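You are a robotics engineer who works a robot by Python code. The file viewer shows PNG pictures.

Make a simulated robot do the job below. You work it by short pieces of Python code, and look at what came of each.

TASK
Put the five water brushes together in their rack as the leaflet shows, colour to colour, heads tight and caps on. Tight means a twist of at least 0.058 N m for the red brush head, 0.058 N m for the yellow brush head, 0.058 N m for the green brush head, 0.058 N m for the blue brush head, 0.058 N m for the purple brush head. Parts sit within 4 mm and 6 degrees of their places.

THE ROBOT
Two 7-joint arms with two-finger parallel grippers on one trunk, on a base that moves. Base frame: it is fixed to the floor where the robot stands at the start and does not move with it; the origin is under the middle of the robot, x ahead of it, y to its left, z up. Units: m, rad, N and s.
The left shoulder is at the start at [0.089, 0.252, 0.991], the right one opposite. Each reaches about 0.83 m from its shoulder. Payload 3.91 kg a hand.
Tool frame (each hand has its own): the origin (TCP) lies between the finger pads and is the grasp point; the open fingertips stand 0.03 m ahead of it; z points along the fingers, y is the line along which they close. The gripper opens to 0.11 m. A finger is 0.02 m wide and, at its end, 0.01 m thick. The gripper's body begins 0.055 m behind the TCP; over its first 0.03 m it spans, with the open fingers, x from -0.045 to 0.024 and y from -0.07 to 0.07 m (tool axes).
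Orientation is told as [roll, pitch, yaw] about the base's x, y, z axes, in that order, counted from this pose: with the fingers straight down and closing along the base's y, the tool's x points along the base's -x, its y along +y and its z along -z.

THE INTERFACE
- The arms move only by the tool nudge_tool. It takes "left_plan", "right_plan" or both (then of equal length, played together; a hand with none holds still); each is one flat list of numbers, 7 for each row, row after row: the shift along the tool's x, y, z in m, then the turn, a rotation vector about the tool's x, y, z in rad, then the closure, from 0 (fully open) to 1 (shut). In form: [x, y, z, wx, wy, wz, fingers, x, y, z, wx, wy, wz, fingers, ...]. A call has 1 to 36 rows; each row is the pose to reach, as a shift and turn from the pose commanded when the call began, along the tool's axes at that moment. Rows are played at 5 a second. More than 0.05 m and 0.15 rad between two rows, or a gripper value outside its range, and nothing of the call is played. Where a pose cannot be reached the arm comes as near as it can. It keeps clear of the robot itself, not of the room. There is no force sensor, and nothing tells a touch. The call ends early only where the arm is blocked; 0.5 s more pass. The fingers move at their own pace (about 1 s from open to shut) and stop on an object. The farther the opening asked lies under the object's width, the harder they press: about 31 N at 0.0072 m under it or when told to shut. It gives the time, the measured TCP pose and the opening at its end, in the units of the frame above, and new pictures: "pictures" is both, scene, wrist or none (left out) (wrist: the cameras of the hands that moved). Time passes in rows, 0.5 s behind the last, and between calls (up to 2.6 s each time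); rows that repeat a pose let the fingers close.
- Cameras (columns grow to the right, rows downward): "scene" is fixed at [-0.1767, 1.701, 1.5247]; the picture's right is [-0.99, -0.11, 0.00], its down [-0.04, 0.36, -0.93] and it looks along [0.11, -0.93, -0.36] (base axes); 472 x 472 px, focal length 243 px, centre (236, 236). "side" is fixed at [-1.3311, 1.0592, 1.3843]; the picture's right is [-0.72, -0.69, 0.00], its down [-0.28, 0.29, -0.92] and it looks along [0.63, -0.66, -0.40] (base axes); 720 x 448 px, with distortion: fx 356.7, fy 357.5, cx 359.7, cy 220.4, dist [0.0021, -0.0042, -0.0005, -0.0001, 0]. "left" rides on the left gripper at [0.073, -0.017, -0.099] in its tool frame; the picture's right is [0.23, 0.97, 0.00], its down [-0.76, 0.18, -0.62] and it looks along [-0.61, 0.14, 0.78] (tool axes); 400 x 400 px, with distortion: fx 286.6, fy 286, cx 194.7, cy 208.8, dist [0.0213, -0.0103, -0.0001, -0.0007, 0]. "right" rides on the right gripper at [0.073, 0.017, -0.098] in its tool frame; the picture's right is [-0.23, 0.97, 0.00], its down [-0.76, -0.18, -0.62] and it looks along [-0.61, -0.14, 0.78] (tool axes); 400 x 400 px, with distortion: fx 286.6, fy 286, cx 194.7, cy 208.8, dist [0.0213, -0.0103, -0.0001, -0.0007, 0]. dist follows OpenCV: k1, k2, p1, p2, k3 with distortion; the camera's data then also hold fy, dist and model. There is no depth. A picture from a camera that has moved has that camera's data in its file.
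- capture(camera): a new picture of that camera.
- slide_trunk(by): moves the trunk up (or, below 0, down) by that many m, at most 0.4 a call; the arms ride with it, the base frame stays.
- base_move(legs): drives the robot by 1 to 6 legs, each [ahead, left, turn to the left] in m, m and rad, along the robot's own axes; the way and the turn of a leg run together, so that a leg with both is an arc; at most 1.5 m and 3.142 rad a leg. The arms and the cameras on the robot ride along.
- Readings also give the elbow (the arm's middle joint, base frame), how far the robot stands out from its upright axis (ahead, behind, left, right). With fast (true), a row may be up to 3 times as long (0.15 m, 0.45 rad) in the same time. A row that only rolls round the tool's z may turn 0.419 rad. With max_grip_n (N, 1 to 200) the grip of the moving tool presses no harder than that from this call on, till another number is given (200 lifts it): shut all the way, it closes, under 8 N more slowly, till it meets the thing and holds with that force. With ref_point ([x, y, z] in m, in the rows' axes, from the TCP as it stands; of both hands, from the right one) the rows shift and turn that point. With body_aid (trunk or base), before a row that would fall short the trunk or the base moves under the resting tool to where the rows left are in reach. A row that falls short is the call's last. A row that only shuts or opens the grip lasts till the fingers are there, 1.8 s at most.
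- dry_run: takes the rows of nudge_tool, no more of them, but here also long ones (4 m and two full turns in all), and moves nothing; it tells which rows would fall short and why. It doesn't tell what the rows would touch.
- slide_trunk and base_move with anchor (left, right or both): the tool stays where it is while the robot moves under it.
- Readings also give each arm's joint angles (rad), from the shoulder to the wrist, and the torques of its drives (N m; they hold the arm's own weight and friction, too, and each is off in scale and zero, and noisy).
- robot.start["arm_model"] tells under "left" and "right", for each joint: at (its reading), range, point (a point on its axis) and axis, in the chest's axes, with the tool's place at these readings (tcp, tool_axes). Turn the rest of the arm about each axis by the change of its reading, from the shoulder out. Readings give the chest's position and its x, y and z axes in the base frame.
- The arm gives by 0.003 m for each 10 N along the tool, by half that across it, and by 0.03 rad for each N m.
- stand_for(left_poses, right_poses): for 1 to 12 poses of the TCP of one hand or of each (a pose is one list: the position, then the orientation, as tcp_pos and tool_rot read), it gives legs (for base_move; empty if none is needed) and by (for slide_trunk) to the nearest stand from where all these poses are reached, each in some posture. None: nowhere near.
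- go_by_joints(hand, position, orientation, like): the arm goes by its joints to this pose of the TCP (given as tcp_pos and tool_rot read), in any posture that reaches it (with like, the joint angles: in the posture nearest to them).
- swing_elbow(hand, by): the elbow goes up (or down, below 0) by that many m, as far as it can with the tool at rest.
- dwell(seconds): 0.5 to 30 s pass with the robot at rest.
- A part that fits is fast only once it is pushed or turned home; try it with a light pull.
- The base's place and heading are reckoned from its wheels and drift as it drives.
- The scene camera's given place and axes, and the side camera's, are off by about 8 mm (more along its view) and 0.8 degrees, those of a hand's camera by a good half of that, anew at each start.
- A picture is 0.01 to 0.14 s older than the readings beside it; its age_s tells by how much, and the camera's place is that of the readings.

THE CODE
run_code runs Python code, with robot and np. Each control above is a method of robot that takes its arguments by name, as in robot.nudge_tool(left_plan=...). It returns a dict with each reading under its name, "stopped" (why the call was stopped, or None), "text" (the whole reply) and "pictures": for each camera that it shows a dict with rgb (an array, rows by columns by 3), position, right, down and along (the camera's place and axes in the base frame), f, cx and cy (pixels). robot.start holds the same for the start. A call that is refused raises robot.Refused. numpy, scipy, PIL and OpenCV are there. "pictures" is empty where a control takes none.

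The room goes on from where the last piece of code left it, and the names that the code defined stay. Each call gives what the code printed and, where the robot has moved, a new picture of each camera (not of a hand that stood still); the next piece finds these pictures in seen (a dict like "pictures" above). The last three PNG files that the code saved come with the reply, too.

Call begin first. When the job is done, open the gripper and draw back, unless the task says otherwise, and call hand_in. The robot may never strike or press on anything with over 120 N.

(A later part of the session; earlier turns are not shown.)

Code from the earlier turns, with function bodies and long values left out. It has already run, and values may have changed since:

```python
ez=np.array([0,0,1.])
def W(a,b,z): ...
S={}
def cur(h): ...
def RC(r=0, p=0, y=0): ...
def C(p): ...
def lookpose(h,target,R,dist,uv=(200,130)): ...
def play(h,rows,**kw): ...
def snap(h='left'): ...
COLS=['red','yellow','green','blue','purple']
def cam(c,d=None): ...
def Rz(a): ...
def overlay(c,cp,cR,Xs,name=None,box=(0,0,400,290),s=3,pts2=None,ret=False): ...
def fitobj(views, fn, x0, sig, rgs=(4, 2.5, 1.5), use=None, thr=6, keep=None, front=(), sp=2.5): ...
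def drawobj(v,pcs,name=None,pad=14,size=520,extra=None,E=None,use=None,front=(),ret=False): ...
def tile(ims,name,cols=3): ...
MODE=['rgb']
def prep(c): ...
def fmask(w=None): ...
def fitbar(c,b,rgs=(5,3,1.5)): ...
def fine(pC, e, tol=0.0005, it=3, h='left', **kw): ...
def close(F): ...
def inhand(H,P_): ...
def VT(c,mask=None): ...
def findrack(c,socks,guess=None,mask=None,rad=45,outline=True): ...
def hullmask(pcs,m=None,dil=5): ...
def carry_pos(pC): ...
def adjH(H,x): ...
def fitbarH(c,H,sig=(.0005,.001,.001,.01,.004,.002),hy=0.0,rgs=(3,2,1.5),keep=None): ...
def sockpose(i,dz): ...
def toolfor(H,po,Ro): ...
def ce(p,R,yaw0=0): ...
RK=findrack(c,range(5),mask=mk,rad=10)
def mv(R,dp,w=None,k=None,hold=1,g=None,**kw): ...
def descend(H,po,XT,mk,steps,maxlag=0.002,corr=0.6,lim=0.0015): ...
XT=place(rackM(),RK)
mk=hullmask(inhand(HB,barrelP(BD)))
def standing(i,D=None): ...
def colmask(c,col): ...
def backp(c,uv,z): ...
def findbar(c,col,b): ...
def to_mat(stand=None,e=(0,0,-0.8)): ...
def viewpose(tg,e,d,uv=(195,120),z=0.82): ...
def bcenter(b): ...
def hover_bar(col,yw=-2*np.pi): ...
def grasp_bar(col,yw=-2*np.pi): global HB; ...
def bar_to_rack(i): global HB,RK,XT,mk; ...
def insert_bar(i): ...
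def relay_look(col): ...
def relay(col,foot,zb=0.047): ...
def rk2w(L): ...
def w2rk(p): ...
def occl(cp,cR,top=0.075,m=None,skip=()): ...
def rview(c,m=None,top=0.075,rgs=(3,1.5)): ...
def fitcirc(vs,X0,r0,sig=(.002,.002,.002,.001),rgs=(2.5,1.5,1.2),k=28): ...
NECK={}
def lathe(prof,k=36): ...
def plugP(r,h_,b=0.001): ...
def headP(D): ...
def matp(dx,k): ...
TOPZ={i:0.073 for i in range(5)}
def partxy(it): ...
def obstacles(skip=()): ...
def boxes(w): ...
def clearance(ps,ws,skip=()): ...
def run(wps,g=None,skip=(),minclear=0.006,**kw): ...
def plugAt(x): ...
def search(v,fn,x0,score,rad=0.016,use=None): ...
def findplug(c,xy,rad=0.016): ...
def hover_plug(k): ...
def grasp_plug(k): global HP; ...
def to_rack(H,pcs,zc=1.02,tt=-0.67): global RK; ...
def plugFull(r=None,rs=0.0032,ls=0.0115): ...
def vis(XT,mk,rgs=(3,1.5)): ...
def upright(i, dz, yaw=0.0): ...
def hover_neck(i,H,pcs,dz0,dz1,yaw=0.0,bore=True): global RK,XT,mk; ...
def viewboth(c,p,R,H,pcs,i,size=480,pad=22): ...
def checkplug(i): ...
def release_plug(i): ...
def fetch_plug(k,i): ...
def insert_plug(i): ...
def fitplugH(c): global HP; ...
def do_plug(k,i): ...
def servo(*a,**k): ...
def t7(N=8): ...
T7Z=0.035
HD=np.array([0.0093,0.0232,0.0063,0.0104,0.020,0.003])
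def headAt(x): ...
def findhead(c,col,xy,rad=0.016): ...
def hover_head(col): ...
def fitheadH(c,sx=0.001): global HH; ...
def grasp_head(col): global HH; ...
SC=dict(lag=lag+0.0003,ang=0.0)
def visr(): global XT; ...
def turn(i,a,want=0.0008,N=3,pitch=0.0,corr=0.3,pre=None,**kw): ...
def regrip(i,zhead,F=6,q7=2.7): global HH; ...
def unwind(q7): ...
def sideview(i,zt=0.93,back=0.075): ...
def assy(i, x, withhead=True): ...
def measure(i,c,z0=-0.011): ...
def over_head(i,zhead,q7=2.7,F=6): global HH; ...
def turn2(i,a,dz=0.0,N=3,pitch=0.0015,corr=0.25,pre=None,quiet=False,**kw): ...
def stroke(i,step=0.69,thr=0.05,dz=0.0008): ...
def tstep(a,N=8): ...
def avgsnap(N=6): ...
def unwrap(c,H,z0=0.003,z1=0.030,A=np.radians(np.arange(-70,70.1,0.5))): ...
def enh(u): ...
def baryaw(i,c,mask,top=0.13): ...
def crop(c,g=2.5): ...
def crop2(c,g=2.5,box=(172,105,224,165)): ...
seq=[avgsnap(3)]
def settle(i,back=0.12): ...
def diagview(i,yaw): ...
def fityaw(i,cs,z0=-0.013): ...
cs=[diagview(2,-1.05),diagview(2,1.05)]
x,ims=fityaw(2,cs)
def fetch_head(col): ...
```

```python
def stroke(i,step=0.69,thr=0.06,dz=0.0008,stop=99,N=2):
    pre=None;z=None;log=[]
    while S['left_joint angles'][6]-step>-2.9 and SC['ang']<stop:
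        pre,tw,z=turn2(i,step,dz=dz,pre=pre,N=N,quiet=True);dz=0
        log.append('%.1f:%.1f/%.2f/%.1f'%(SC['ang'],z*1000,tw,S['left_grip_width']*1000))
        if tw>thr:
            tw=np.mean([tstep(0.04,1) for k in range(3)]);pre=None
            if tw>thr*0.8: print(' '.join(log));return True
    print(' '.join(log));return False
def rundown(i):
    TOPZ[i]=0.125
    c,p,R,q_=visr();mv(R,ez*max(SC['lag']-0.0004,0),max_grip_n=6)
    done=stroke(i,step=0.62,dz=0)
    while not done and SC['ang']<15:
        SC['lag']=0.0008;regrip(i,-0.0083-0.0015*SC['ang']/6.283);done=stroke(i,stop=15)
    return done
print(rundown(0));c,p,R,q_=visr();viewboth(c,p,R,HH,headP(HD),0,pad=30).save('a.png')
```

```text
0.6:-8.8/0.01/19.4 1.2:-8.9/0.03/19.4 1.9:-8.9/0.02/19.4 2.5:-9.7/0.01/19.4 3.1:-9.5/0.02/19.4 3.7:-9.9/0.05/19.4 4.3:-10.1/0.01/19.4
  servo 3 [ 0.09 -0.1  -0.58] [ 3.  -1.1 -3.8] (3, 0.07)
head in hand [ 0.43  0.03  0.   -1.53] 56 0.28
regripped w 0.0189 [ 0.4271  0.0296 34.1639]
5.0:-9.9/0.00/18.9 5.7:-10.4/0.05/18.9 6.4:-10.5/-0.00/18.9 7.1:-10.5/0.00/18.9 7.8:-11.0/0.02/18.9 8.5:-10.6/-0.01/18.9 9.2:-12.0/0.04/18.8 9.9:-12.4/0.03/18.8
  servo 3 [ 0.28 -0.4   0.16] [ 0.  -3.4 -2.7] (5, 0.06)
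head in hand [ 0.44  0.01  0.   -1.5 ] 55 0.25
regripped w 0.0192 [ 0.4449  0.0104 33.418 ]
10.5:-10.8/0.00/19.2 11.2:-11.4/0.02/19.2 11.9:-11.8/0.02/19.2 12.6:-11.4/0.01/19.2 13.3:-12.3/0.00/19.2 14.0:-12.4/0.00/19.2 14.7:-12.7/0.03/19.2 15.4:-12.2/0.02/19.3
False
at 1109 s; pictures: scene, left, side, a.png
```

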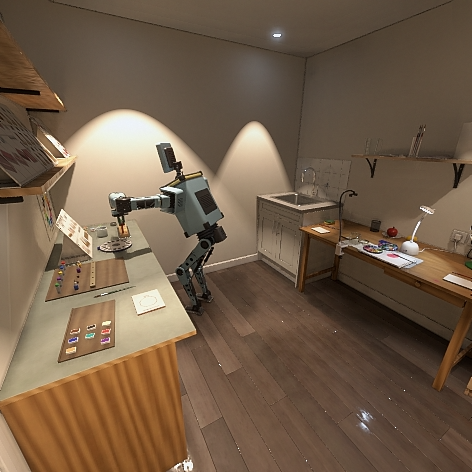

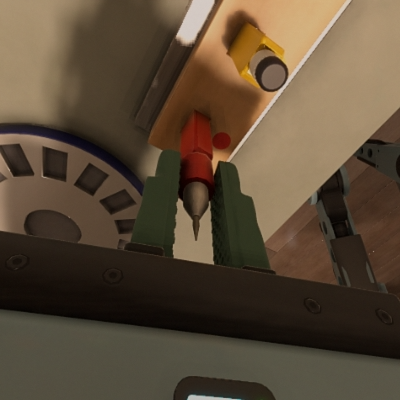

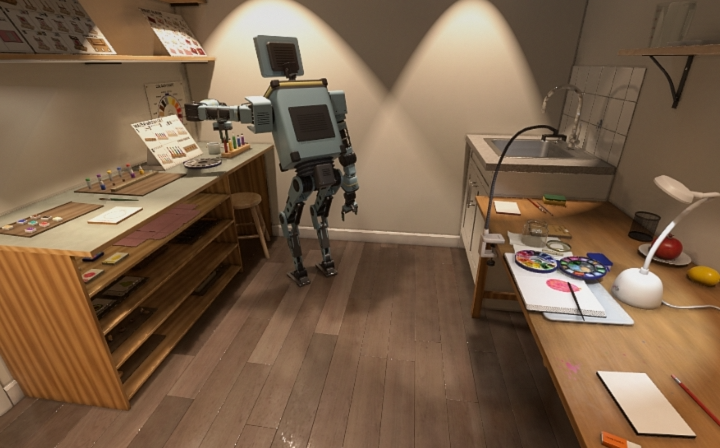

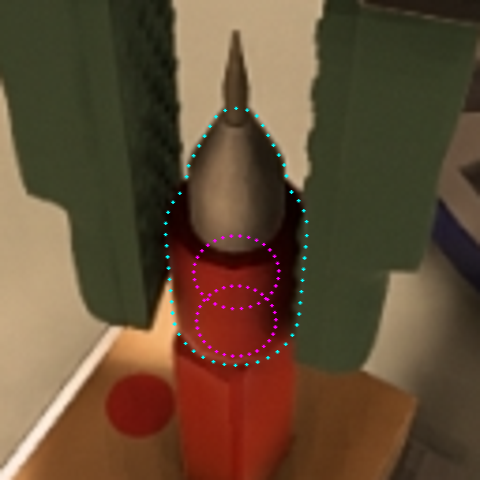

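```python
def qstep(a,dz=0.0):
    o=HH[0];Rj=Rz(a);play('left',[list(o-Rj@o+[0,0,dz])+[0,0,a,1.0]]);SC['ang']+=a
    return T7Z-S['left_joint torques'][6]
def finish(i,F=14,step=0.12,goal=0.10,M=5):
    L=[];log=[];first=True
    while True:
        if S['left_joint angles'][6]-step<-2.9:
            SC['lag']=0.0005;regrip(i,max(-0.0131,-0.0083-0.0015*SC['ang']/6.283),F=F);first=True;L=[]
        tw=qstep(step,(0.0005 if first else 0)+0.0015*step/6.283);first=False;L.append(tw)
        log.append('%.2f:%.2f/%.1f'%(SC['ang'],tw,S['left_grip_width']*1000))
        if len(L)>=M and np.mean(L[-M:])>goal: break
        if SC['ang']>23.5: print('LONG');break
    print(' '.join(log));print('mean of last',np.round(np.mean(L[-M:]),3),'q7',S['left_joint angles'][6])
SC['lag']=0.0008;regrip(0,-0.012,F=14);finish(0)
c=avgsnap(3);crop2(c,2.5,(165,110,230,200)).save('a.png')
```

```text
servo [-0.76  0.84 -0.02] [ 2.6 -3.3  0.5] (5, 0.1)
head in hand [-0.09 -0.05  0.   -0.81] 54 0.22
regripped w 0.0189 [-0.0866 -0.0461 33.3907]
15.50:0.04/18.9 15.62:-0.05/18.8 15.74:0.10/18.8 15.86:-0.00/18.8 15.98:0.06/18.8 16.10:0.04/18.8 16.22:0.03/18.8 16.34:-0.05/18.8 16.46:0.07/18.8 16.58:0.03/18.8 16.70:0.08/18.8 16.82:0.05/18.8 16.94:0.03/18.8 17.06:0.07/18.8 17.18:0.03/18.8 17.30:0.02/18.8 17.42:0.03/18.8 17.54:0.06/18.8 17.66:0.02/18.8 17.78:0.05/18.8 17.90:0.01/18.8 18.02:0.06/18.8 18.14:0.06/18.8 18.26:0.08/18.8 18.38:0.05/18.8 18.50:0.12/18.8 18.62:0.05/18.8 18.74:0.04/18.8 18.86:0.09/18.8 18.98:0.06/18.8 19.10:0.07/18.8 19.22:0.06/18.8 19.34:0.10/18.8 19.46:0.07/18.8 19.58:0.14/18.8 19.70:0.07/18.2 19.82:0.05/18.2 19.94:0.12/18.2 20.06:0.15/18.2
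mean of last 0.103 q7 -1.976
at 1145 s; pictures: scene, left, side, a.png
```

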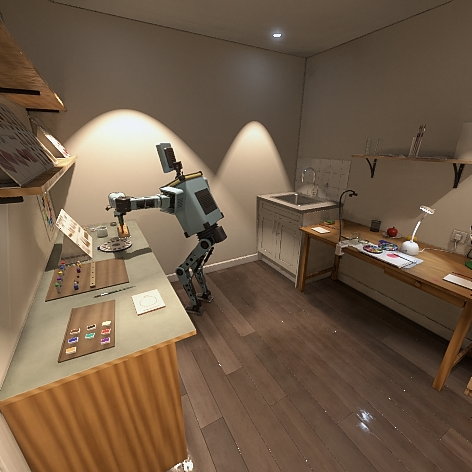

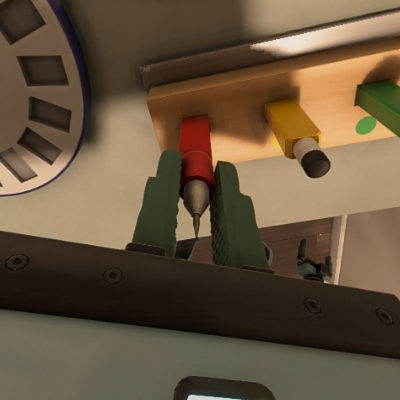

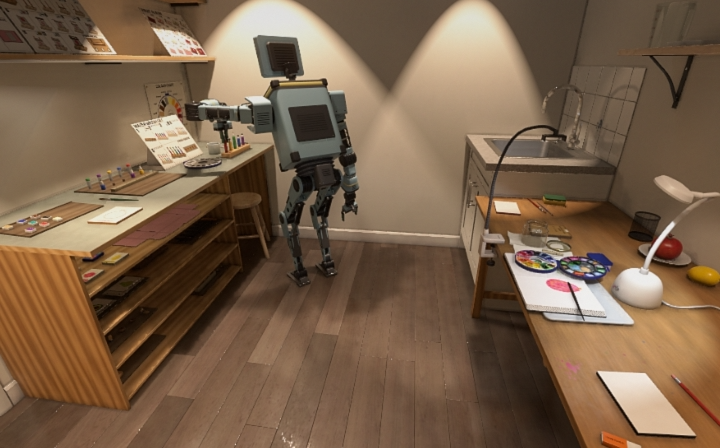

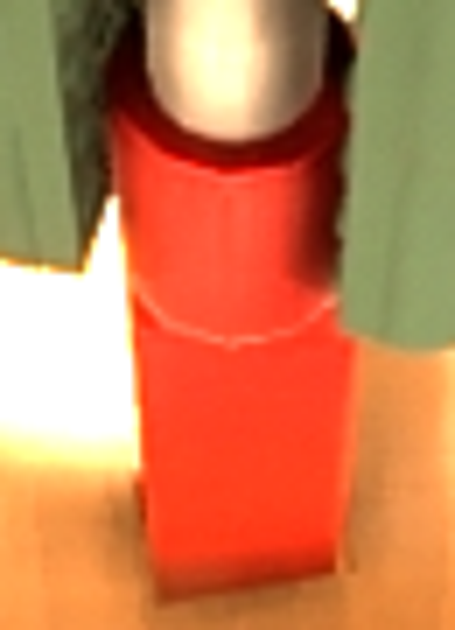

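```python
def final_snug(i,F=16,nmax=10,goal=0.125):
    SC['lag']=0.0005;regrip(i,-0.0131,F=F,q7=2.0);L=[];cs=[avgsnap(2)]
    for k in range(nmax):
        L.append(qstep(0.1,0.0003 if k==0 else 0))
        if k in(3,6):cs.append(avgsnap(2))
        if len(L)>=5 and np.mean(L[-5:])>goal:break
    cs.append(avgsnap(2));print('snug',np.round(L,2),'mean last5 %.3f'%np.mean(L[-5:]),'ang %.2f'%SC['ang'],'w',S['left_grip_width'])
    tile([crop2(c,2.5,(174,135,222,192)) for c in cs],'b.png',4);return np.mean(L[-5:])
final_snug(0);settle(0);unwind(1.6)
c=sideview(0);x,im=measure(0,c,-0.013);im.resize((600,600)).save('a.png')
```

```text
servo 1 [-0.4   0.18  0.09] [ 2.9  2.8 -1.9] (19, 0.22)
head in hand [-0.49  0.08  0.   -2.77] 58 0.47
regripped w 0.0185 [-0.4902  0.084  33.5706]
snug [0.05 0.15 0.1  0.1  0.12 0.15 0.08 0.15 0.18] mean last5 0.133 ang 20.96 w 0.0187
  +-0.06 twist 0.025 [0.02] w 0.0185 q7 1.161
  +-0.06 twist -0.015 [-0.02] w 0.0185 q7 1.229
Traceback (most recent call last):
  File "code92", line 11, in <module>
    c=sideview(0);x,im=measure(0,c,-0.013);im.resize((600,600)).save('a.png')
  File "code77", line 10, in sideview
    run([((tt[0]-0.09,tt[1],1.025),(0,0,0)),((tt[0]-0.11,tt[1],0.99),(0,-0.8,0)),((tt[0]-back,tt[1]-0.004,zt),(0,-0.8,0))],g=1-0.06/0.11)
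    ~~~^^^^^^^^^^^^^^^^^^^^^^^^^^^^^^^^^^^^^^^^^^^^^^^^^^^^^^^^^^^^^^^^^^^^^^^^^^^^^^^^^^^^^^^^^^^^^^^^^^^^^^^^^^^^^^^^^^^^^^^^^^^^^^^^^^
  File "code57", line 47, in run
    return _run(wps,g=g,**kw)
  File "code32", line 38, in run
    if 'every row is in reach' not in txt: raise RuntimeError(txt)
                                           ^^^^^^^^^^^^^^^^^^^^^^^
RuntimeError: left hand would fall short: row 9, 10, 11, 12 (row 9: joint 4 at its end (1 is at the shoulder); short by 0.004 m and 0.052 rad; another posture of the arm reaches the last pose; with body_aid the robot looks for a place from which the rows are in reach)
at 1165 s; pictures: scene, left, side, b.png
```

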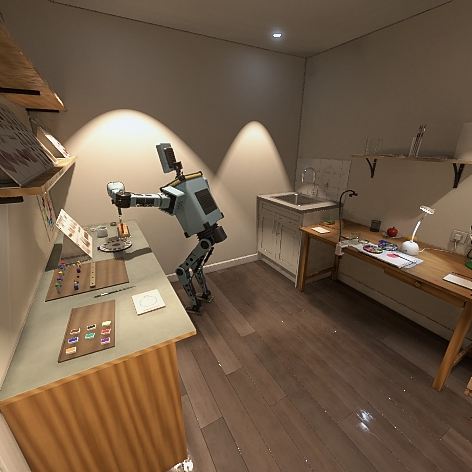

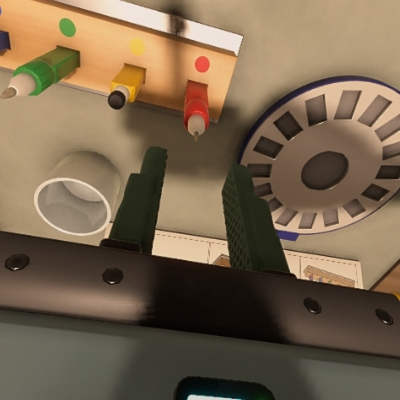

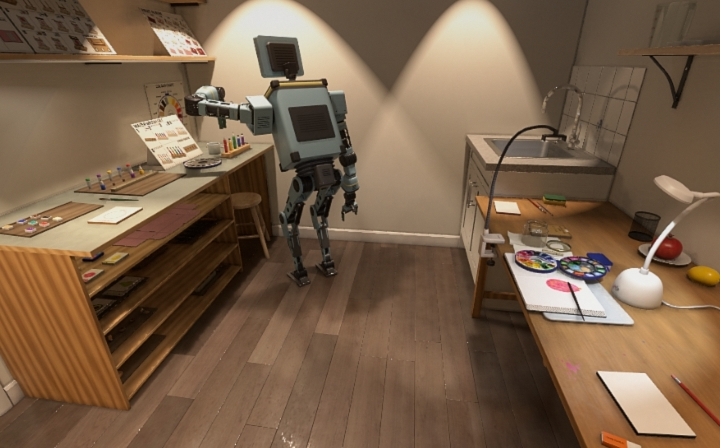

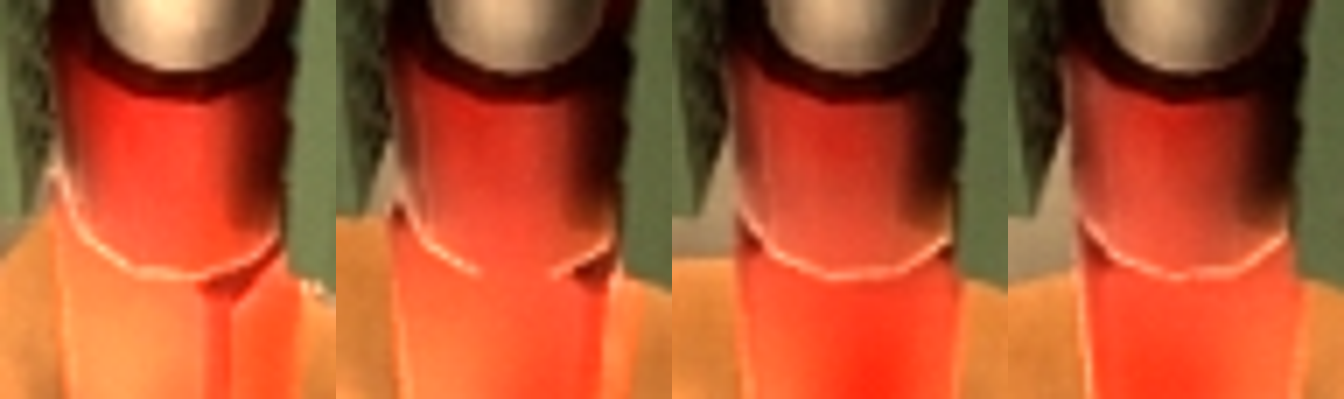

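```python
fetch_head('yellow')
```

```text
base [ 0.2865  0.0876 -0.801 ] 
head [1033.33 -110.96  810.      9.68] [1033.75 -110.71  810.      9.52] 0.67 55 0.17
head [1032.89 -109.79  810.      9.76] [1032.95 -109.74  810.      9.54] 0.68 91 0.23
head [1032.33 -110.17  810.      9.59] [1033.03 -110.05  810.      9.68] None 104 0.19
before [-0.2508 -0.6449 33.6479]
w 0.0194 z 33.852811001205076
head in hand [-0.    0.04  0.    0.44] 56 0.2
w 0.0194 [-0.0757  0.0351 33.7503]
base [ 0.1949 -0.4409 -0.81  ] 
dots ['red', 'green', 'blue', 'purple'] [ 0.7511 -0.6689  0.8396 -0.0067]
rack [ 0.7511 -0.6688  0.8399 -0.0062] 138 0.07
dots ['red', 'green', 'blue'] [ 0.7491 -0.6688  0.8399 -0.0061]
rack [ 0.7494 -0.6688  0.8392 -0.0057] 99 0.08
  servo 1 [ 0.1   0.03 -0.21] [ 0.7  1.2 -3. ] (98, 0.11)
head in hand [ 0.62 -0.08  0.    0.37] 62 0.2
  servo [-0.53  0.04 -0.71] [ 0.4  0.1 -3.6] (98, 0.12)
  at [ 0.22 -0.53  8.39] lag -0.8 [14.29 -1.99  7.85  0.29 -0.06  0.16] (98, 0.12)
  at [ 0.1  -0.64  6.16] lag -1.1 [15.01 -0.94  7.74  0.06 -0.13  0.13] (98, 0.1)
  at [-0.23 -0.24  3.59] lag -0.6 [14.62 -1.86  7.92 -0.54 -0.13  0.13] (98, 0.13)
  at [-0.26 -0.4   0.47] lag -0.7 [15.21 -0.68  8.14  0.59 -0.09  0.12] (97, 0.1)
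  at [-0.3  -0.32 -0.59] lag 0.2 [14.49 -1.08  7.69  0.34 -0.13  0.14] (97, 0.13)
  at [-0.04  0.31 -3.43] lag -0.6 [15.   -1.62  7.97  0.2  -0.07  0.16] (97, 0.13)
  at [-0.29  0.09 -6.36] lag -0.6 [15.2  -0.62  7.9   0.19 -0.09  0.1 ] (96, 0.11)
  at [-0.18  0.05 -7.96] lag -0.2 [14.92 -1.54  7.56  0.28 -0.06  0.05] (95, 0.12)
  at [-0.26  0.03 -8.05] lag 0.7 [14.06 -1.58  7.21  0.5  -0.11  0.08] (95, 0.1)
  at [-0.41 -0.07 -8.11] lag 1.7 [13.58 -1.82  6.14  0.41 -0.02  0.1 ] (94, 0.11)
  at [-0.6  -0.26 -8.09] lag 2.7 [12.28 -1.7   5.89  0.65 -0.1   0.19] (94, 0.11)
z -8.08867858020701 lag 2.6916410507915463
at 1208 s; pictures: scene, right, left, side, a.png
```

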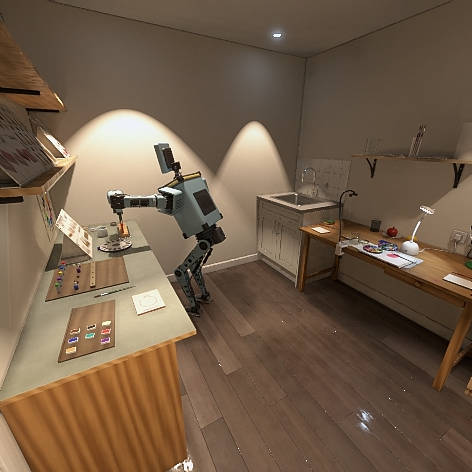

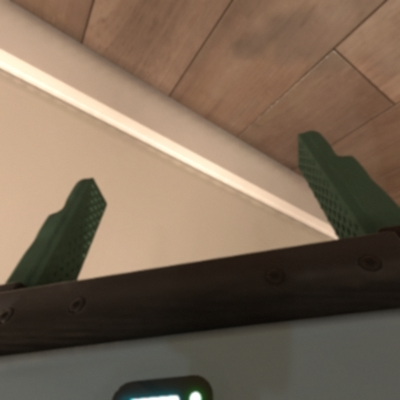

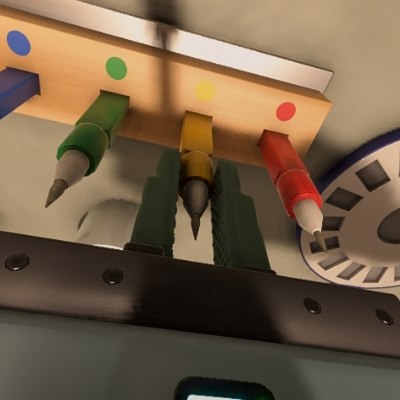

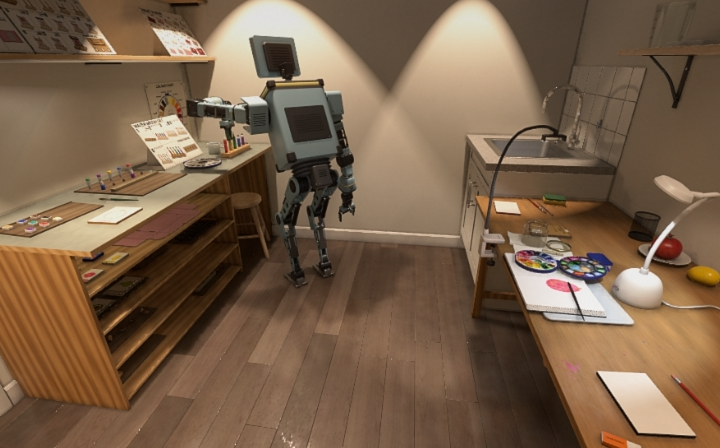

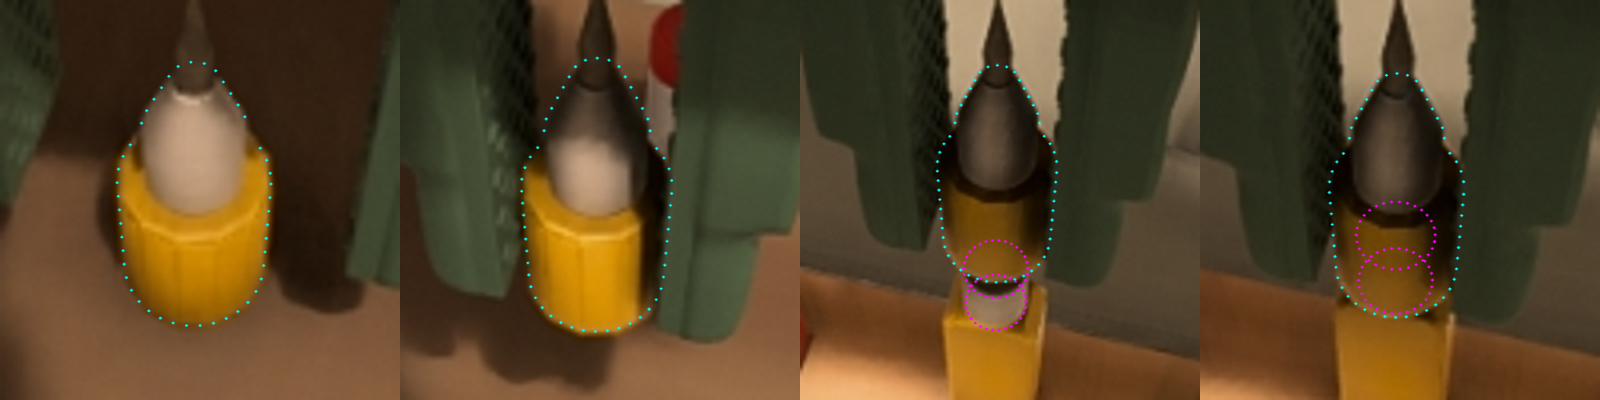

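```python
def screw(i):
    done=rundown(i)
    SC['lag']=0.0008;regrip(i,max(-0.0131,-0.0083-0.0015*SC['ang']/6.283),F=14);finish(i)
    m=final_snug(i)
    if m<0.105: print('WEAK');return
    settle(i);unwind(1.6)
    p0=C(cur('left')[0]);run([((p0[0],p0[1],1.03),None,0.015)],skip=[('bar',i)])
screw(1)
```

```text
0.6:-8.3/0.04/19.5 1.2:-8.4/0.03/19.5 1.9:-7.9/0.01/19.5 2.5:-8.6/0.05/19.5 3.1:-9.1/0.00/19.5 3.7:-8.9/0.02/19.5 4.3:-9.0/0.02/19.5
numpy/_core/fromnumeric.py:3860: RuntimeWarning: Mean of empty slice.
  return _methods._mean(a, axis=axis, dtype=dtype,
numpy/_core/_methods.py:144: RuntimeWarning: invalid value encountered in scalar divide
  ret = ret.dtype.type(ret / rcount)
  servo 1 [-0.09 -0.46 -0.43] [ 1.4  1.3 -3. ] (0, nan)
head in hand [-0.    0.13  0.    1.64] 57 0.2
regripped w 0.0186 [-0.0007  0.134  35.0652]
5.0:-10.5/-0.02/18.6 5.7:-11.0/0.03/18.6 6.4:-11.1/0.03/18.6 7.1:-11.2/0.03/18.6 7.8:-11.5/0.02/18.7 8.5:-11.8/-0.04/18.6 9.2:-12.2/0.03/18.6 9.9:-12.4/0.02/18.6
  servo [-0.7   0.1   0.12] [ 1.7  6.7 -5.9] (0, nan)
head in hand [-0.29  0.02  0.    3.  ] 60 0.23
regripped w 0.019 [-0.2915  0.0169 33.071 ]
10.5:-11.6/0.03/19.0 11.2:-11.7/-0.03/19.0 11.9:-12.5/-0.04/19.3 12.6:-11.5/0.01/19.2 13.3:-12.0/0.00/19.2 14.0:-12.2/0.02/19.1 14.7:-12.4/-0.08/19.3 15.4:-12.3/0.01/19.3
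  servo 0 [ 0.15 -0.19  0.8 ] [ 0.4  0.  -0.7] (0, nan)
head in hand [-0.58  0.09  0.    0.43] 57 0.12
regripped w 0.0184 [-0.5843  0.088  33.0289]
15.50:0.02/18.4 15.62:0.02/18.4 15.74:0.08/18.4 15.86:0.05/18.4 15.98:-0.02/18.4 16.10:0.06/18.4 16.22:-0.01/18.4 16.34:0.04/18.4 16.46:0.09/18.4 16.58:-0.00/18.4 16.70:0.01/18.4 16.82:0.05/18.4 16.94:0.06/18.4 17.06:0.07/18.4 17.18:0.07/18.4 17.30:0.02/18.4 17.42:0.07/18.4 17.54:-0.00/18.4 17.66:0.10/18.4 17.78:0.04/18.4 17.90:0.06/18.4 18.02:0.01/18.4 18.14:0.02/18.4 18.26:0.01/18.4 18.38:0.02/18.4 18.50:0.07/18.4 18.62:-0.05/18.4 18.74:0.02/18.4 18.86:0.07/18.4 18.98:0.02/18.6 19.10:-0.07/18.2 19.22:0.02/18.0 19.34:0.11/18.1 19.46:-0.04/18.1 19.58:0.15/18.1 19.70:0.08/18.1 19.82:0.07/18.1 19.94:0.12/18.1 20.06:0.01/18.1 20.18:0.18/18.2 20.30:0.11/18.3 20.42:0.07/18.2 20.54:0.15/18.2 20.66:0.15/18.2
mean of last 0.129 q7 -2.583
  servo 1 [ 0.03 -0.14 -0.63] [ 0.6  2.3 -4.9] (74, 0.11)
head in hand [ 0.28  0.16  0.   -2.19] 60 0.31
regripped w 0.0189 [ 0.2815  0.1616 34.2822]
snug [ 0.12  0.08  0.11  0.14  0.12  0.16 -0.02  0.08  0.18  0.16] mean last5 0.113 ang 21.66 w 0.0187
  +-0.06 twist -0.015 [-0.02] w 0.0186 q7 1.051
  +-0.06 twist -0.025 [-0.02] w 0.0186 q7 1.117
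at 1342 s; pictures: scene, left, side, b.png
```

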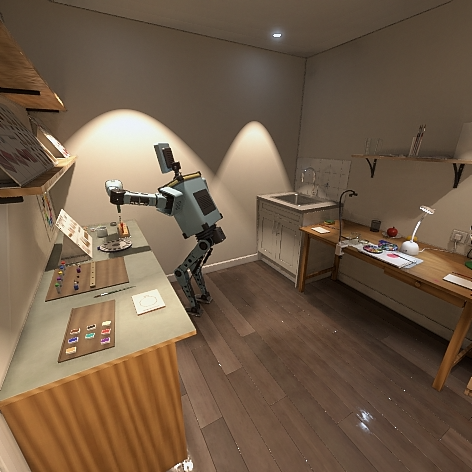

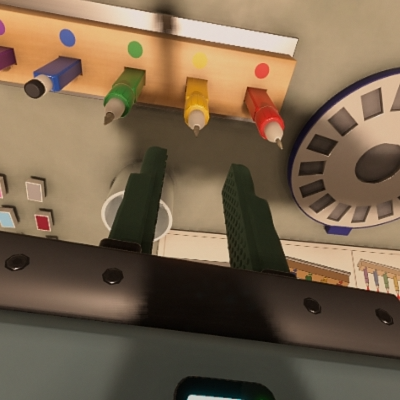

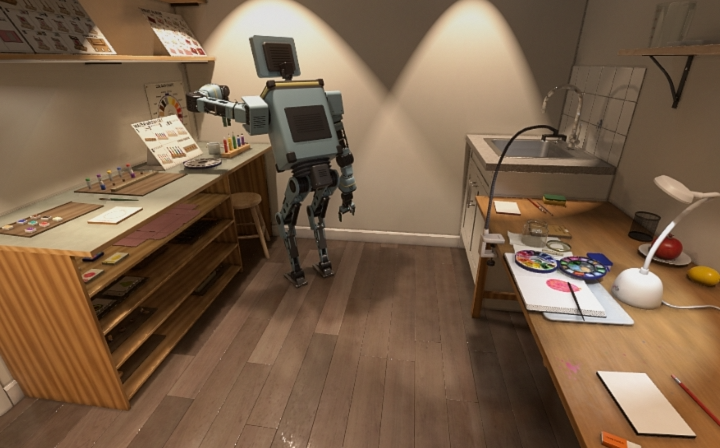

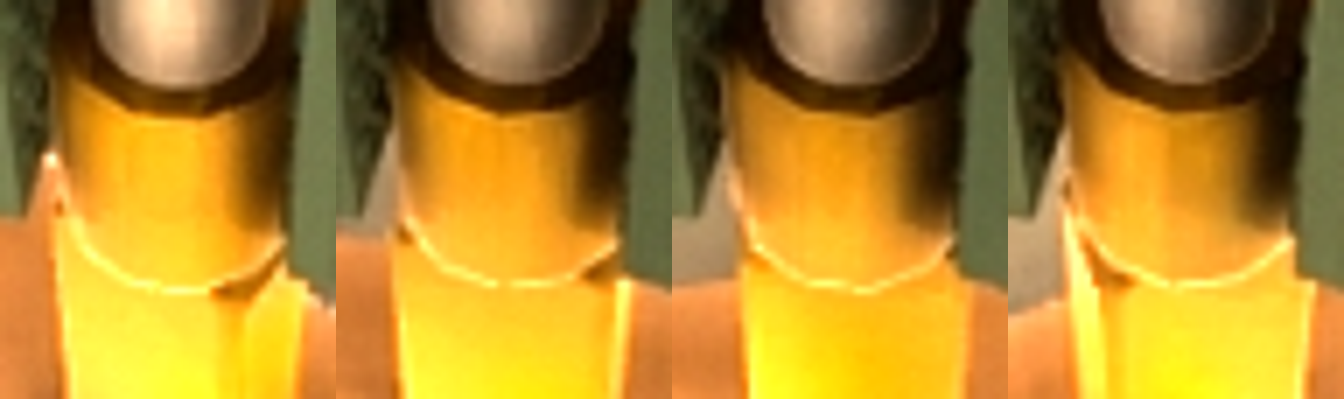

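```python
import warnings;warnings.filterwarnings('ignore')
fetch_head('blue')
```

```text
base [ 0.3011  0.0929 -0.807 ] 
head [1027.94  163.34  810.      9.64] [1027.48  163.07  810.      9.61] 0.62 58 0.19
head [1027.85  164.67  810.      9.76] [1027.21  164.46  810.      9.58] 0.56 92 0.25
head [1027.74  164.34  810.      9.44] [1027.61  163.92  810.      9.63] None 101 0.25
before [ 0.2903  0.0286 33.2763]
w 0.0193 z 33.425412292314995
head in hand [ 0.08 -0.11  0.    1.43] 60 0.3
w 0.0193 [ 0.3748 -0.1069 33.3508]
base [ 0.1871 -0.4502 -0.808 ] 
dots ['red', 'yellow', 'green', 'blue', 'purple'] [ 0.745  -0.669   0.8392 -0.0087]
rack [ 0.7451 -0.6689  0.8394 -0.0089] 133 0.1
dots ['red', 'green', 'blue', 'purple'] [ 0.7444 -0.6688  0.8394 -0.0091]
rack [ 0.7444 -0.6687  0.8395 -0.0092] 121 0.07
  servo 1 [ 0.01  0.43 -0.7 ] [-1.1  1.7  2. ] (99, 0.12)
head in hand [-0.35 -0.04  0.    0.19] 54 0.7
  servo [-0.41  0.37  0.11] [-2.   2.6  1.5] (99, 0.1)
  at [-0.29 -0.1   8.07] lag -0.3 [18.56  0.22  7.88  0.43 -0.12  0.11] (99, 0.11)
  at [-0.1  -0.15  6.15] lag -0.2 [19.04 -0.76  7.77 -0.29 -0.07  0.11] (99, 0.13)
  at [0.25 0.76 3.04] lag -0.3 [18.79 -0.11  7.76  0.21 -0.09  0.11] (98, 0.14)
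  at [-0.18 -0.16  0.17] lag -0.2 [18.76 -0.48  7.58  0.31 -0.16  0.14] (99, 0.12)
  at [-0.17 -0.13 -0.98] lag 0.7 [18.97 -0.34  7.53  0.33 -0.08  0.07] (99, 0.11)
  at [-0.23 -0.26 -2.98] lag 0.7 [18.57  0.21  7.75  0.14 -0.11  0.14] (97, 0.12)
  at [-0.4  -0.14 -6.15] lag 0.5 [19.1   0.16  7.69  0.28 -0.1   0.2 ] (96, 0.12)
  at [-0.37 -0.28 -7.88] lag 0.8 [18.56  0.31  7.54  0.03 -0.06  0.01] (95, 0.13)
  at [-0.38 -0.3  -8.01] lag 1.6 [17.54 -0.29  7.16  0.19  0.01  0.1 ] (95, 0.12)
  at [-0.49 -0.26 -8.05] lag 2.6 [16.52 -0.44  6.48  0.14  0.06  0.11] (95, 0.13)
z -8.048980262835403 lag 2.59872310843233
at 1385 s; pictures: scene, right, left, side, a.png
```

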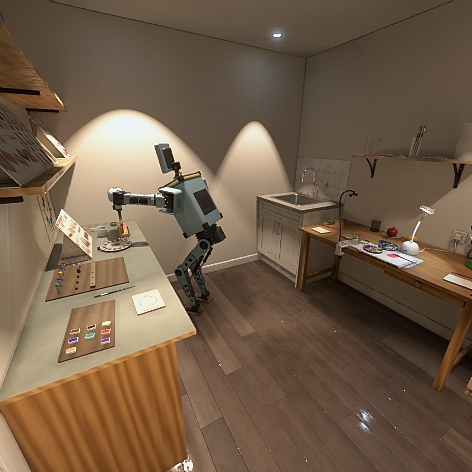

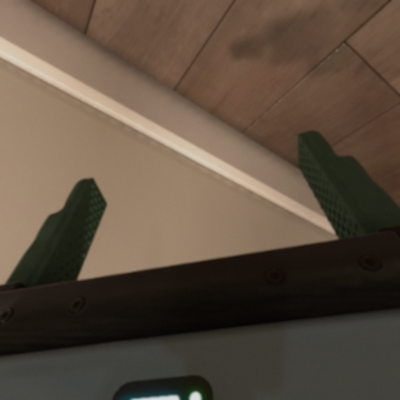

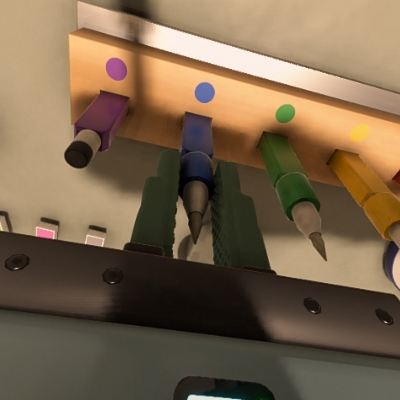

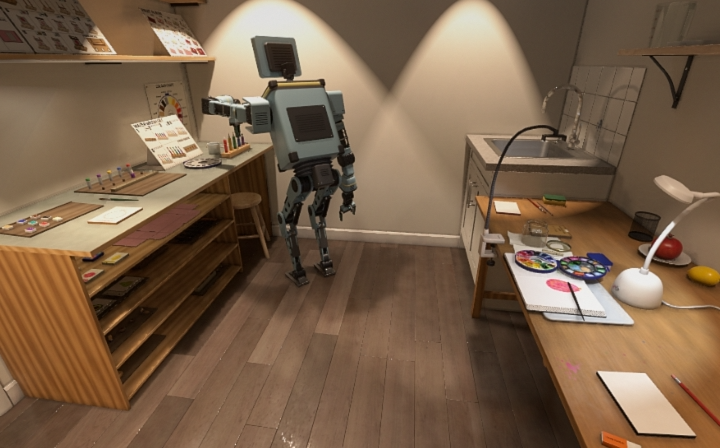

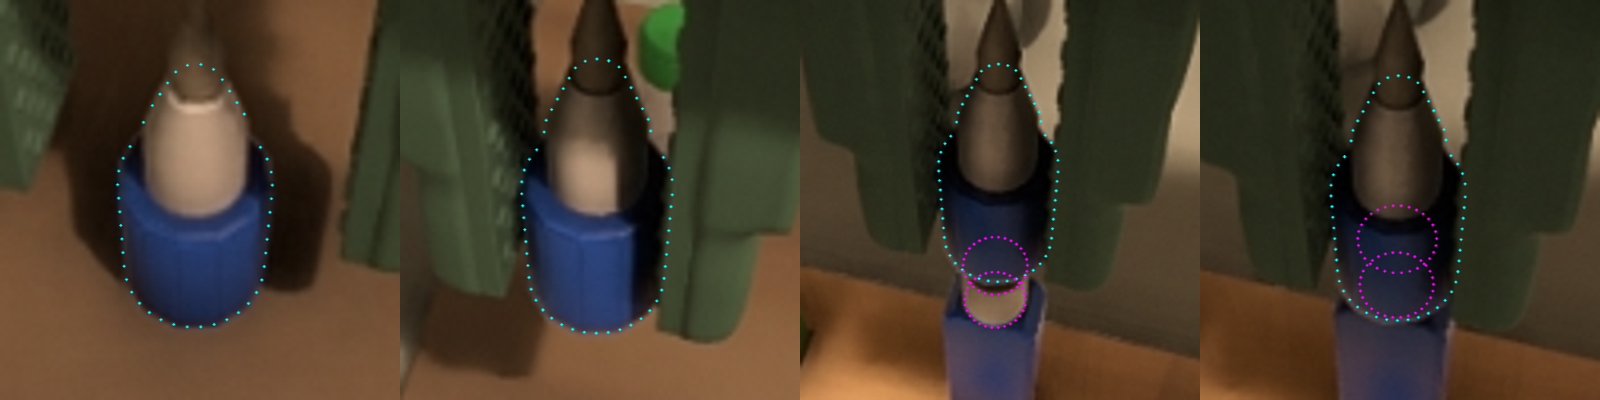

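```python
SC['lag']-=0.0009;screw(3)
```

```text
0.6:-8.4/0.01/19.5 1.2:-8.7/0.05/19.5 1.9:-8.4/0.06/19.5 2.5:-8.7/-0.04/19.5 3.1:-9.8/0.03/19.5 3.7:-9.0/-0.00/19.5 4.3:-9.9/-0.04/19.5
  servo [ 0.12 -0.36 -0.78] [ 1.2  0.8 -3.3] (46, 0.14)
head in hand [ 0.24 -0.18  0.    0.33] 63 0.3
regripped w 0.019 [ 0.2394 -0.1776 34.7159]
5.0:-9.7/0.03/19.0 5.7:-9.7/0.01/19.0 6.4:-10.4/0.02/18.9 7.1:-10.5/0.02/18.9 7.8:-10.6/-0.01/18.9 8.5:-10.8/0.02/18.9 9.2:-11.1/-0.01/18.8 9.9:-11.0/0.01/18.8
  servo 0 [0.06 0.24 0.12] [-2.4 -0.7  0.3] (48, 0.21)
head in hand [-0.17 -0.23  0.   -0.18] 60 0.28
regripped w 0.0191 [-0.1742 -0.234  33.5688]
10.5:-10.8/-0.00/19.1 11.2:-11.5/-0.01/19.1 11.9:-11.2/-0.01/19.1 12.6:-11.0/-0.03/19.1 13.3:-12.1/0.02/19.0 14.0:-11.9/-0.00/19.0 14.7:-11.8/-0.00/19.0 15.4:-12.4/-0.01/19.0
  servo 2 [ 0.34 -0.25 -0.73] [-1.2 -1.5 -1.5] (47, 0.18)
head in hand [ 0.27 -0.22  0.    0.37] 60 0.31
regripped w 0.0186 [ 0.2741 -0.224  34.4736]
15.50:0.02/18.6 15.62:0.05/18.6 15.74:0.03/18.6 15.86:0.03/18.6 15.98:0.03/18.6 16.10:0.02/18.6 16.22:0.03/18.9 16.34:0.08/18.9 16.46:0.04/18.9 16.58:0.03/18.7 16.70:0.01/18.7 16.82:0.01/18.7 16.94:0.06/18.7 17.06:-0.01/18.7 17.18:-0.02/18.7 17.30:0.04/18.7 17.42:-0.04/18.7 17.54:0.05/18.7 17.66:0.06/18.7 17.78:0.06/18.7 17.90:0.02/18.7 18.02:-0.05/18.7 18.14:0.01/18.7 18.26:0.01/18.7 18.38:-0.01/18.7 18.50:-0.00/18.7 18.62:0.05/18.7 18.74:0.08/18.7 18.86:0.02/18.7 18.98:0.12/18.7 19.10:0.04/18.7 19.22:0.02/18.6 19.34:0.08/18.6 19.46:0.09/18.0 19.58:0.07/18.0 19.70:0.09/17.9 19.82:0.12/17.9 19.94:0.11/17.9 20.06:0.10/18.0 20.18:0.10/18.0 20.30:0.12/18.0
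mean of last 0.105 q7 -2.22
  servo 1 [0.24 0.39 0.37] [ 0.1  1.3 -5.8] (118, 0.13)
head in hand [-1.02  0.15  0.    0.36] 58 0.51
regripped w 0.0189 [-1.0204  0.1535 33.0686]
snug [0.16 0.12 0.06 0.08 0.16 0.14 0.06 0.15 0.16] mean last5 0.129 ang 21.20 w 0.0184
  +-0.06 twist -0.005 [-0.] w 0.0185 q7 1.155
  +-0.06 twist -0.015 [-0.02] w 0.0185 q7 1.218
at 1516 s; pictures: scene, left, side, b.png
```

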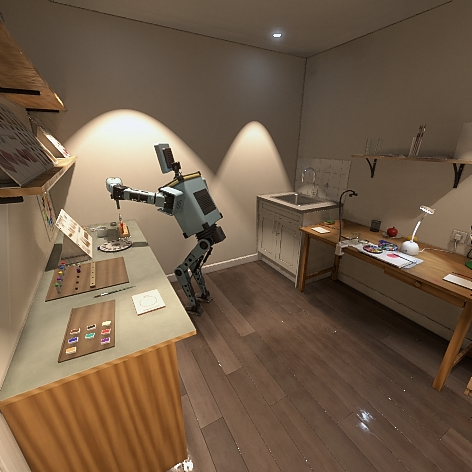

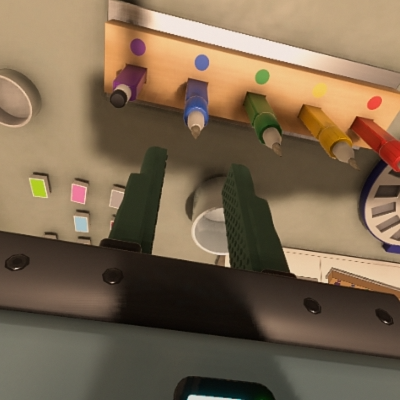

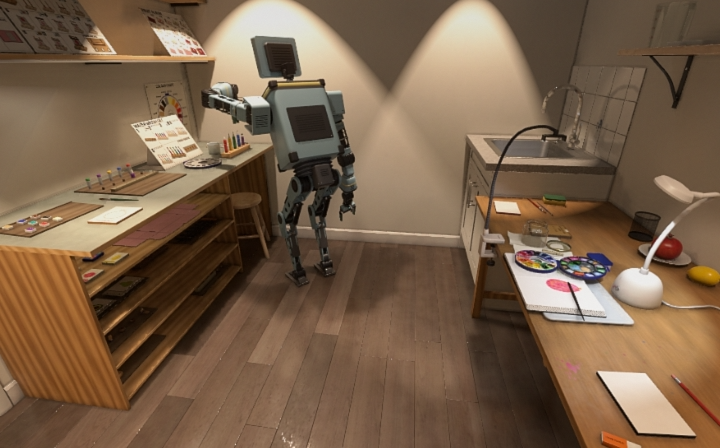

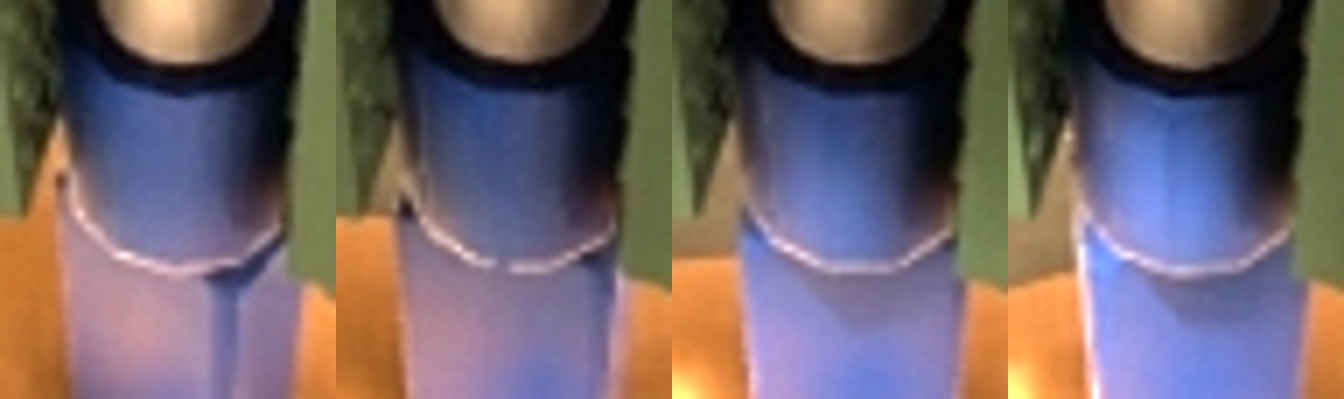

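```python
fetch_head('purple')
```

```text
base [ 0.2945  0.0963 -0.818 ] 
head [1030.87  -40.26  810.      9.76] [1030.11  -40.45  810.      9.57] 0.66 56 0.17
head [1031.17  -39.5   810.      9.81] [1030.63  -39.67  810.      9.59] 0.64 91 0.22
head [1031.16  -40.38  810.      9.78] [1030.67  -40.53  810.      9.61] None 97 0.2
before [ 0.6982 -0.3821 32.5847]
w 0.0191 z 32.47516755359015
head in hand [ 0.44 -0.27  0.    0.64] 61 0.2
w 0.0191 [ 0.6509 -0.2742 32.5299]
base [ 0.1976 -0.44   -0.826 ] 
dots ['red', 'green', 'blue', 'purple'] [ 0.7459 -0.666   0.8395 -0.0075]
rack [ 0.7459 -0.6659  0.8395 -0.0068] 135 0.09
dots ['green', 'blue', 'purple'] [ 0.7453 -0.6645  0.8395 -0.0068]
rack [ 0.7454 -0.6644  0.8396 -0.0068] 96 0.07
  servo 4 [-0.25  0.21 -0.48] [0.1 1.3 2.3] (75, 0.11)
head in hand [0.11 0.02 0.   0.23] 54 0.63
  servo 3 [-0.14  0.19 -0.48] [-0.5  1.8  2.2] (75, 0.09)
  at [ 0.2  -0.19  8.8 ] lag -0.2 [20.04  0.34  6.78  0.07 -0.17  0.17] (75, 0.12)
  at [ 0.19 -0.15  6.31] lag -0.7 [20.12  0.87  7.29  0.44 -0.09  0.14] (75, 0.12)
  at [0.08 0.84 4.21] lag 0.2 [19.93  0.55  7.04  0.16 -0.02  0.06] (75, 0.1)
  at [-0.27  0.45  1.15] lag 0.2 [19.28  0.59  6.56  0.62 -0.09  0.09] (74, 0.1)
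  at [ 0.34  0.89 -2.08] lag -1.1 [20.99  0.6   7.46  0.51 -0.04 -0.04] (75, 0.12)
  at [ 0.33  0.61 -3.59] lag -0.6 [20.41 -0.09  6.94  0.13 -0.07  0.09] (74, 0.15)
  at [-0.13 -0.22 -7.06] lag -1.1 [20.61 -0.1   6.95 -0.17 -0.1   0.13] (73, 0.1)
  at [-0.19 -0.15 -7.4 ] lag 0.6 [19.91  0.1   7.11  0.2  -0.13  0.06] (73, 0.12)
  at [-0.3  -0.19 -7.42] lag 1.6 [19.03  0.08  6.48  0.73 -0.08  0.08] (73, 0.09)
  at [ 0.17 -0.47 -7.83] lag 2.2 [17.45 -0.15  5.23  0.24 -0.15  0.13] (73, 0.12)
z -7.831190894347029 lag 2.174757164886451
at 1558 s; pictures: scene, right, left, side, a.png
```

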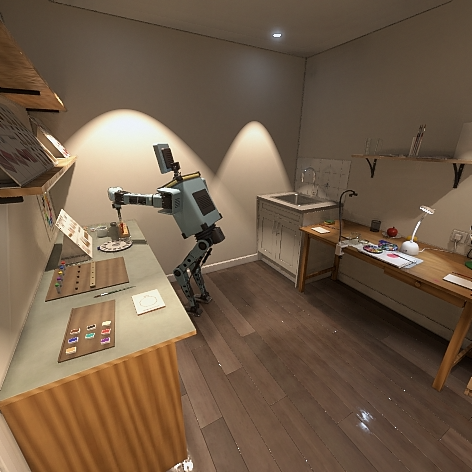

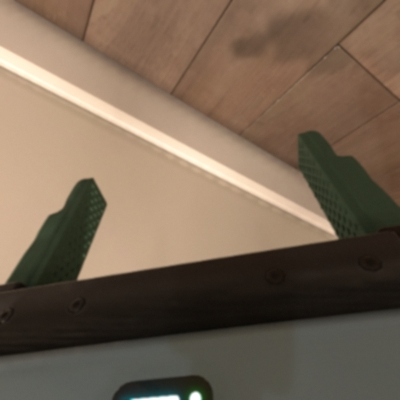

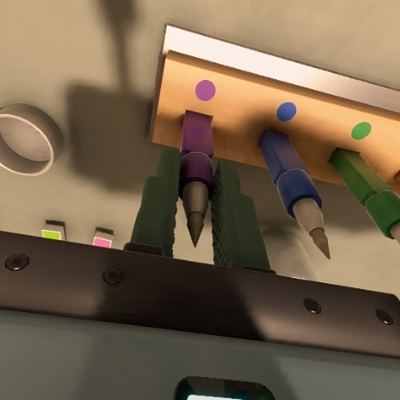

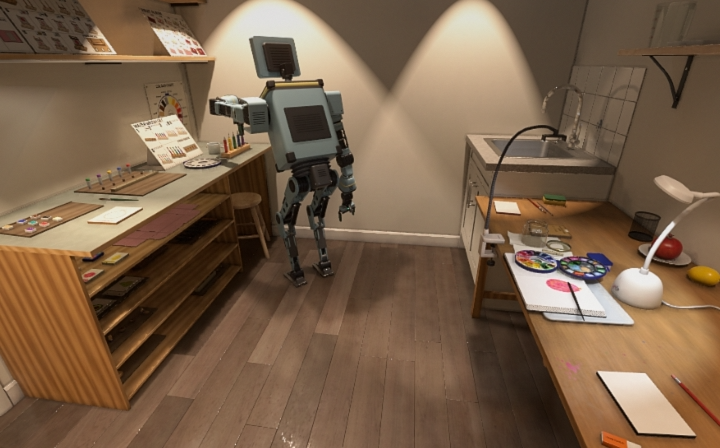

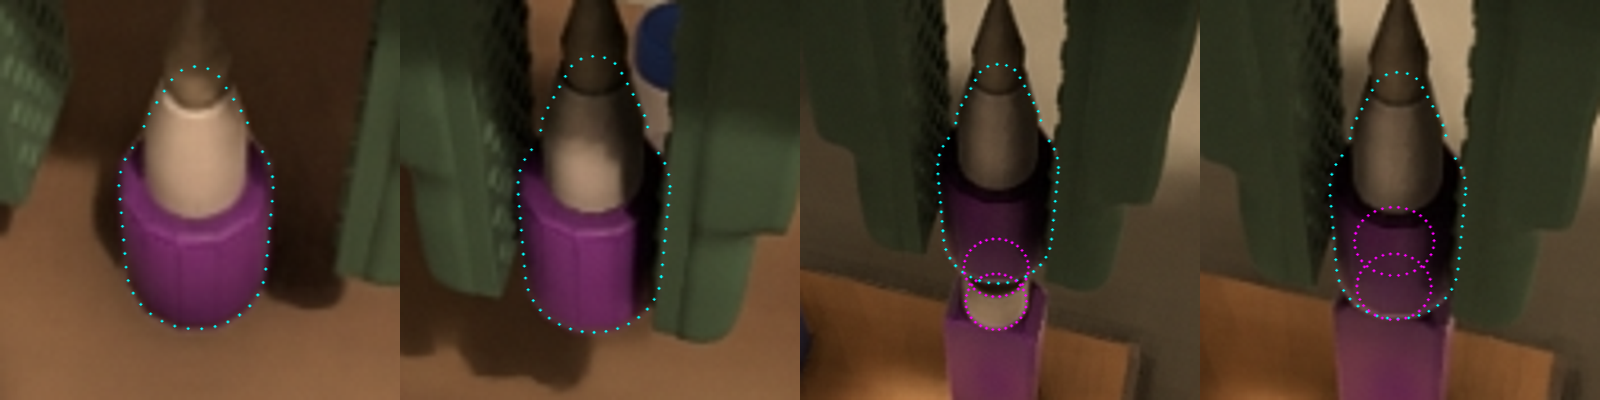

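```python
screw(4)
run([((0.66,-0.72,1.04),(0,0,0)),((0.62,-0.72,1.0),(0,-0.6,0)),((0.635,-0.735,0.95),(0,-0.75,0))],g=0.0);cS1=snap()
run([((0.655,-0.62,0.95),(0,-0.75,0))]);cS2=snap()
tile([overlay(c,*cam(c),[],box=(40,90,360,260),s=4.5) for c in(cS1,cS2)],'a.png',1)
```

```text
0.6:-8.3/-0.02/19.5 1.2:-8.1/0.05/19.5 1.9:-7.8/-0.00/19.5 2.5:-7.7/0.01/19.5 3.1:-7.9/-0.01/19.5 3.7:-8.1/-0.01/19.5 4.3:-8.1/0.01/19.5
  servo 0 [0.35 0.05 0.13] [ 0.5 -0.5  0.2] (31, 0.16)
head in hand [ 0.57 -0.29  0.    0.83] 63 0.49
regripped w 0.0193 [ 0.5671 -0.2858 33.1856]
5.0:-9.4/0.03/19.3 5.7:-9.3/0.00/19.3 6.4:-9.3/0.03/19.3 7.1:-10.3/0.04/19.3 7.8:-10.5/-0.04/19.3 8.5:-9.7/0.05/19.3 9.2:-10.4/0.02/19.3 9.9:-11.2/0.01/19.3
  servo [ 0.58 -0.91  0.55] [-2.7  0.9  3.3] (29, 0.14)
head in hand [ 1.12 -0.26  0.    0.37] 56 0.5
regripped w 0.019 [ 1.1226 -0.2554 33.1114]
10.5:-10.7/0.04/19.0 11.2:-11.5/0.03/19.0 11.9:-11.9/0.04/19.0 12.6:-12.1/0.02/19.0 13.3:-11.6/0.02/19.0 14.0:-11.6/-0.00/19.0 14.7:-11.7/0.01/19.0 15.4:-12.7/0.05/19.0
  servo 1 [0.   0.25 0.8 ] [3.  0.8 1.2] (29, 0.21)
head in hand [ 0.26 -0.28  0.   -0.25] 58 0.44
regripped w 0.0189 [ 0.2598 -0.2835 32.6293]
15.50:0.01/18.9 15.62:0.04/18.9 15.74:0.05/18.9 15.86:0.07/18.9 15.98:0.01/18.9 16.10:0.12/18.9 16.22:0.04/18.9 16.34:0.06/18.9 16.46:0.03/18.9 16.58:0.01/18.9 16.70:0.03/18.9 16.82:0.04/18.9 16.94:-0.00/18.9 17.06:0.04/18.9 17.18:-0.02/18.9 17.30:0.05/18.9 17.42:0.06/18.9 17.54:0.04/18.9 17.66:0.02/18.9 17.78:0.02/18.9 17.90:0.06/18.9 18.02:0.05/18.9 18.14:0.01/18.9 18.26:0.02/18.9 18.38:-0.00/18.9 18.50:0.01/18.9 18.62:-0.02/18.9 18.74:0.10/18.9 18.86:0.10/18.9 18.98:0.05/18.9 19.10:0.08/18.9 19.22:0.10/18.9 19.34:0.08/18.9 19.46:0.07/18.9 19.58:0.04/18.5 19.70:0.08/18.3 19.82:0.12/18.2 19.94:0.01/18.2 20.06:0.12/18.2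 20.18:0.08/18.2 20.30:0.17/18.2 20.42:0.11/18.2 20.54:0.07/18.3
mean of last 0.107 q7 -2.466
  servo [-0.45  0.45 -0.76] [ 0.2  0.4 -3.6] (91, 0.09)
head in hand [-0.36  0.    0.    0.09] 55 0.63
regripped w 0.0189 [-0.365   0.0005 34.396 ]
snug [0.06 0.04 0.14 0.1  0.11 0.12 0.11 0.14 0.11 0.18] mean last5 0.127 ang 21.54 w 0.0188
  +-0.06 twist 0.105 [0.11] w 0.0191 q7 1.054
  +-0.06 twist -0.005 [-0.] w 0.0186 q7 1.117
at 1698 s; pictures: scene, left, side, b.png, a.png
```

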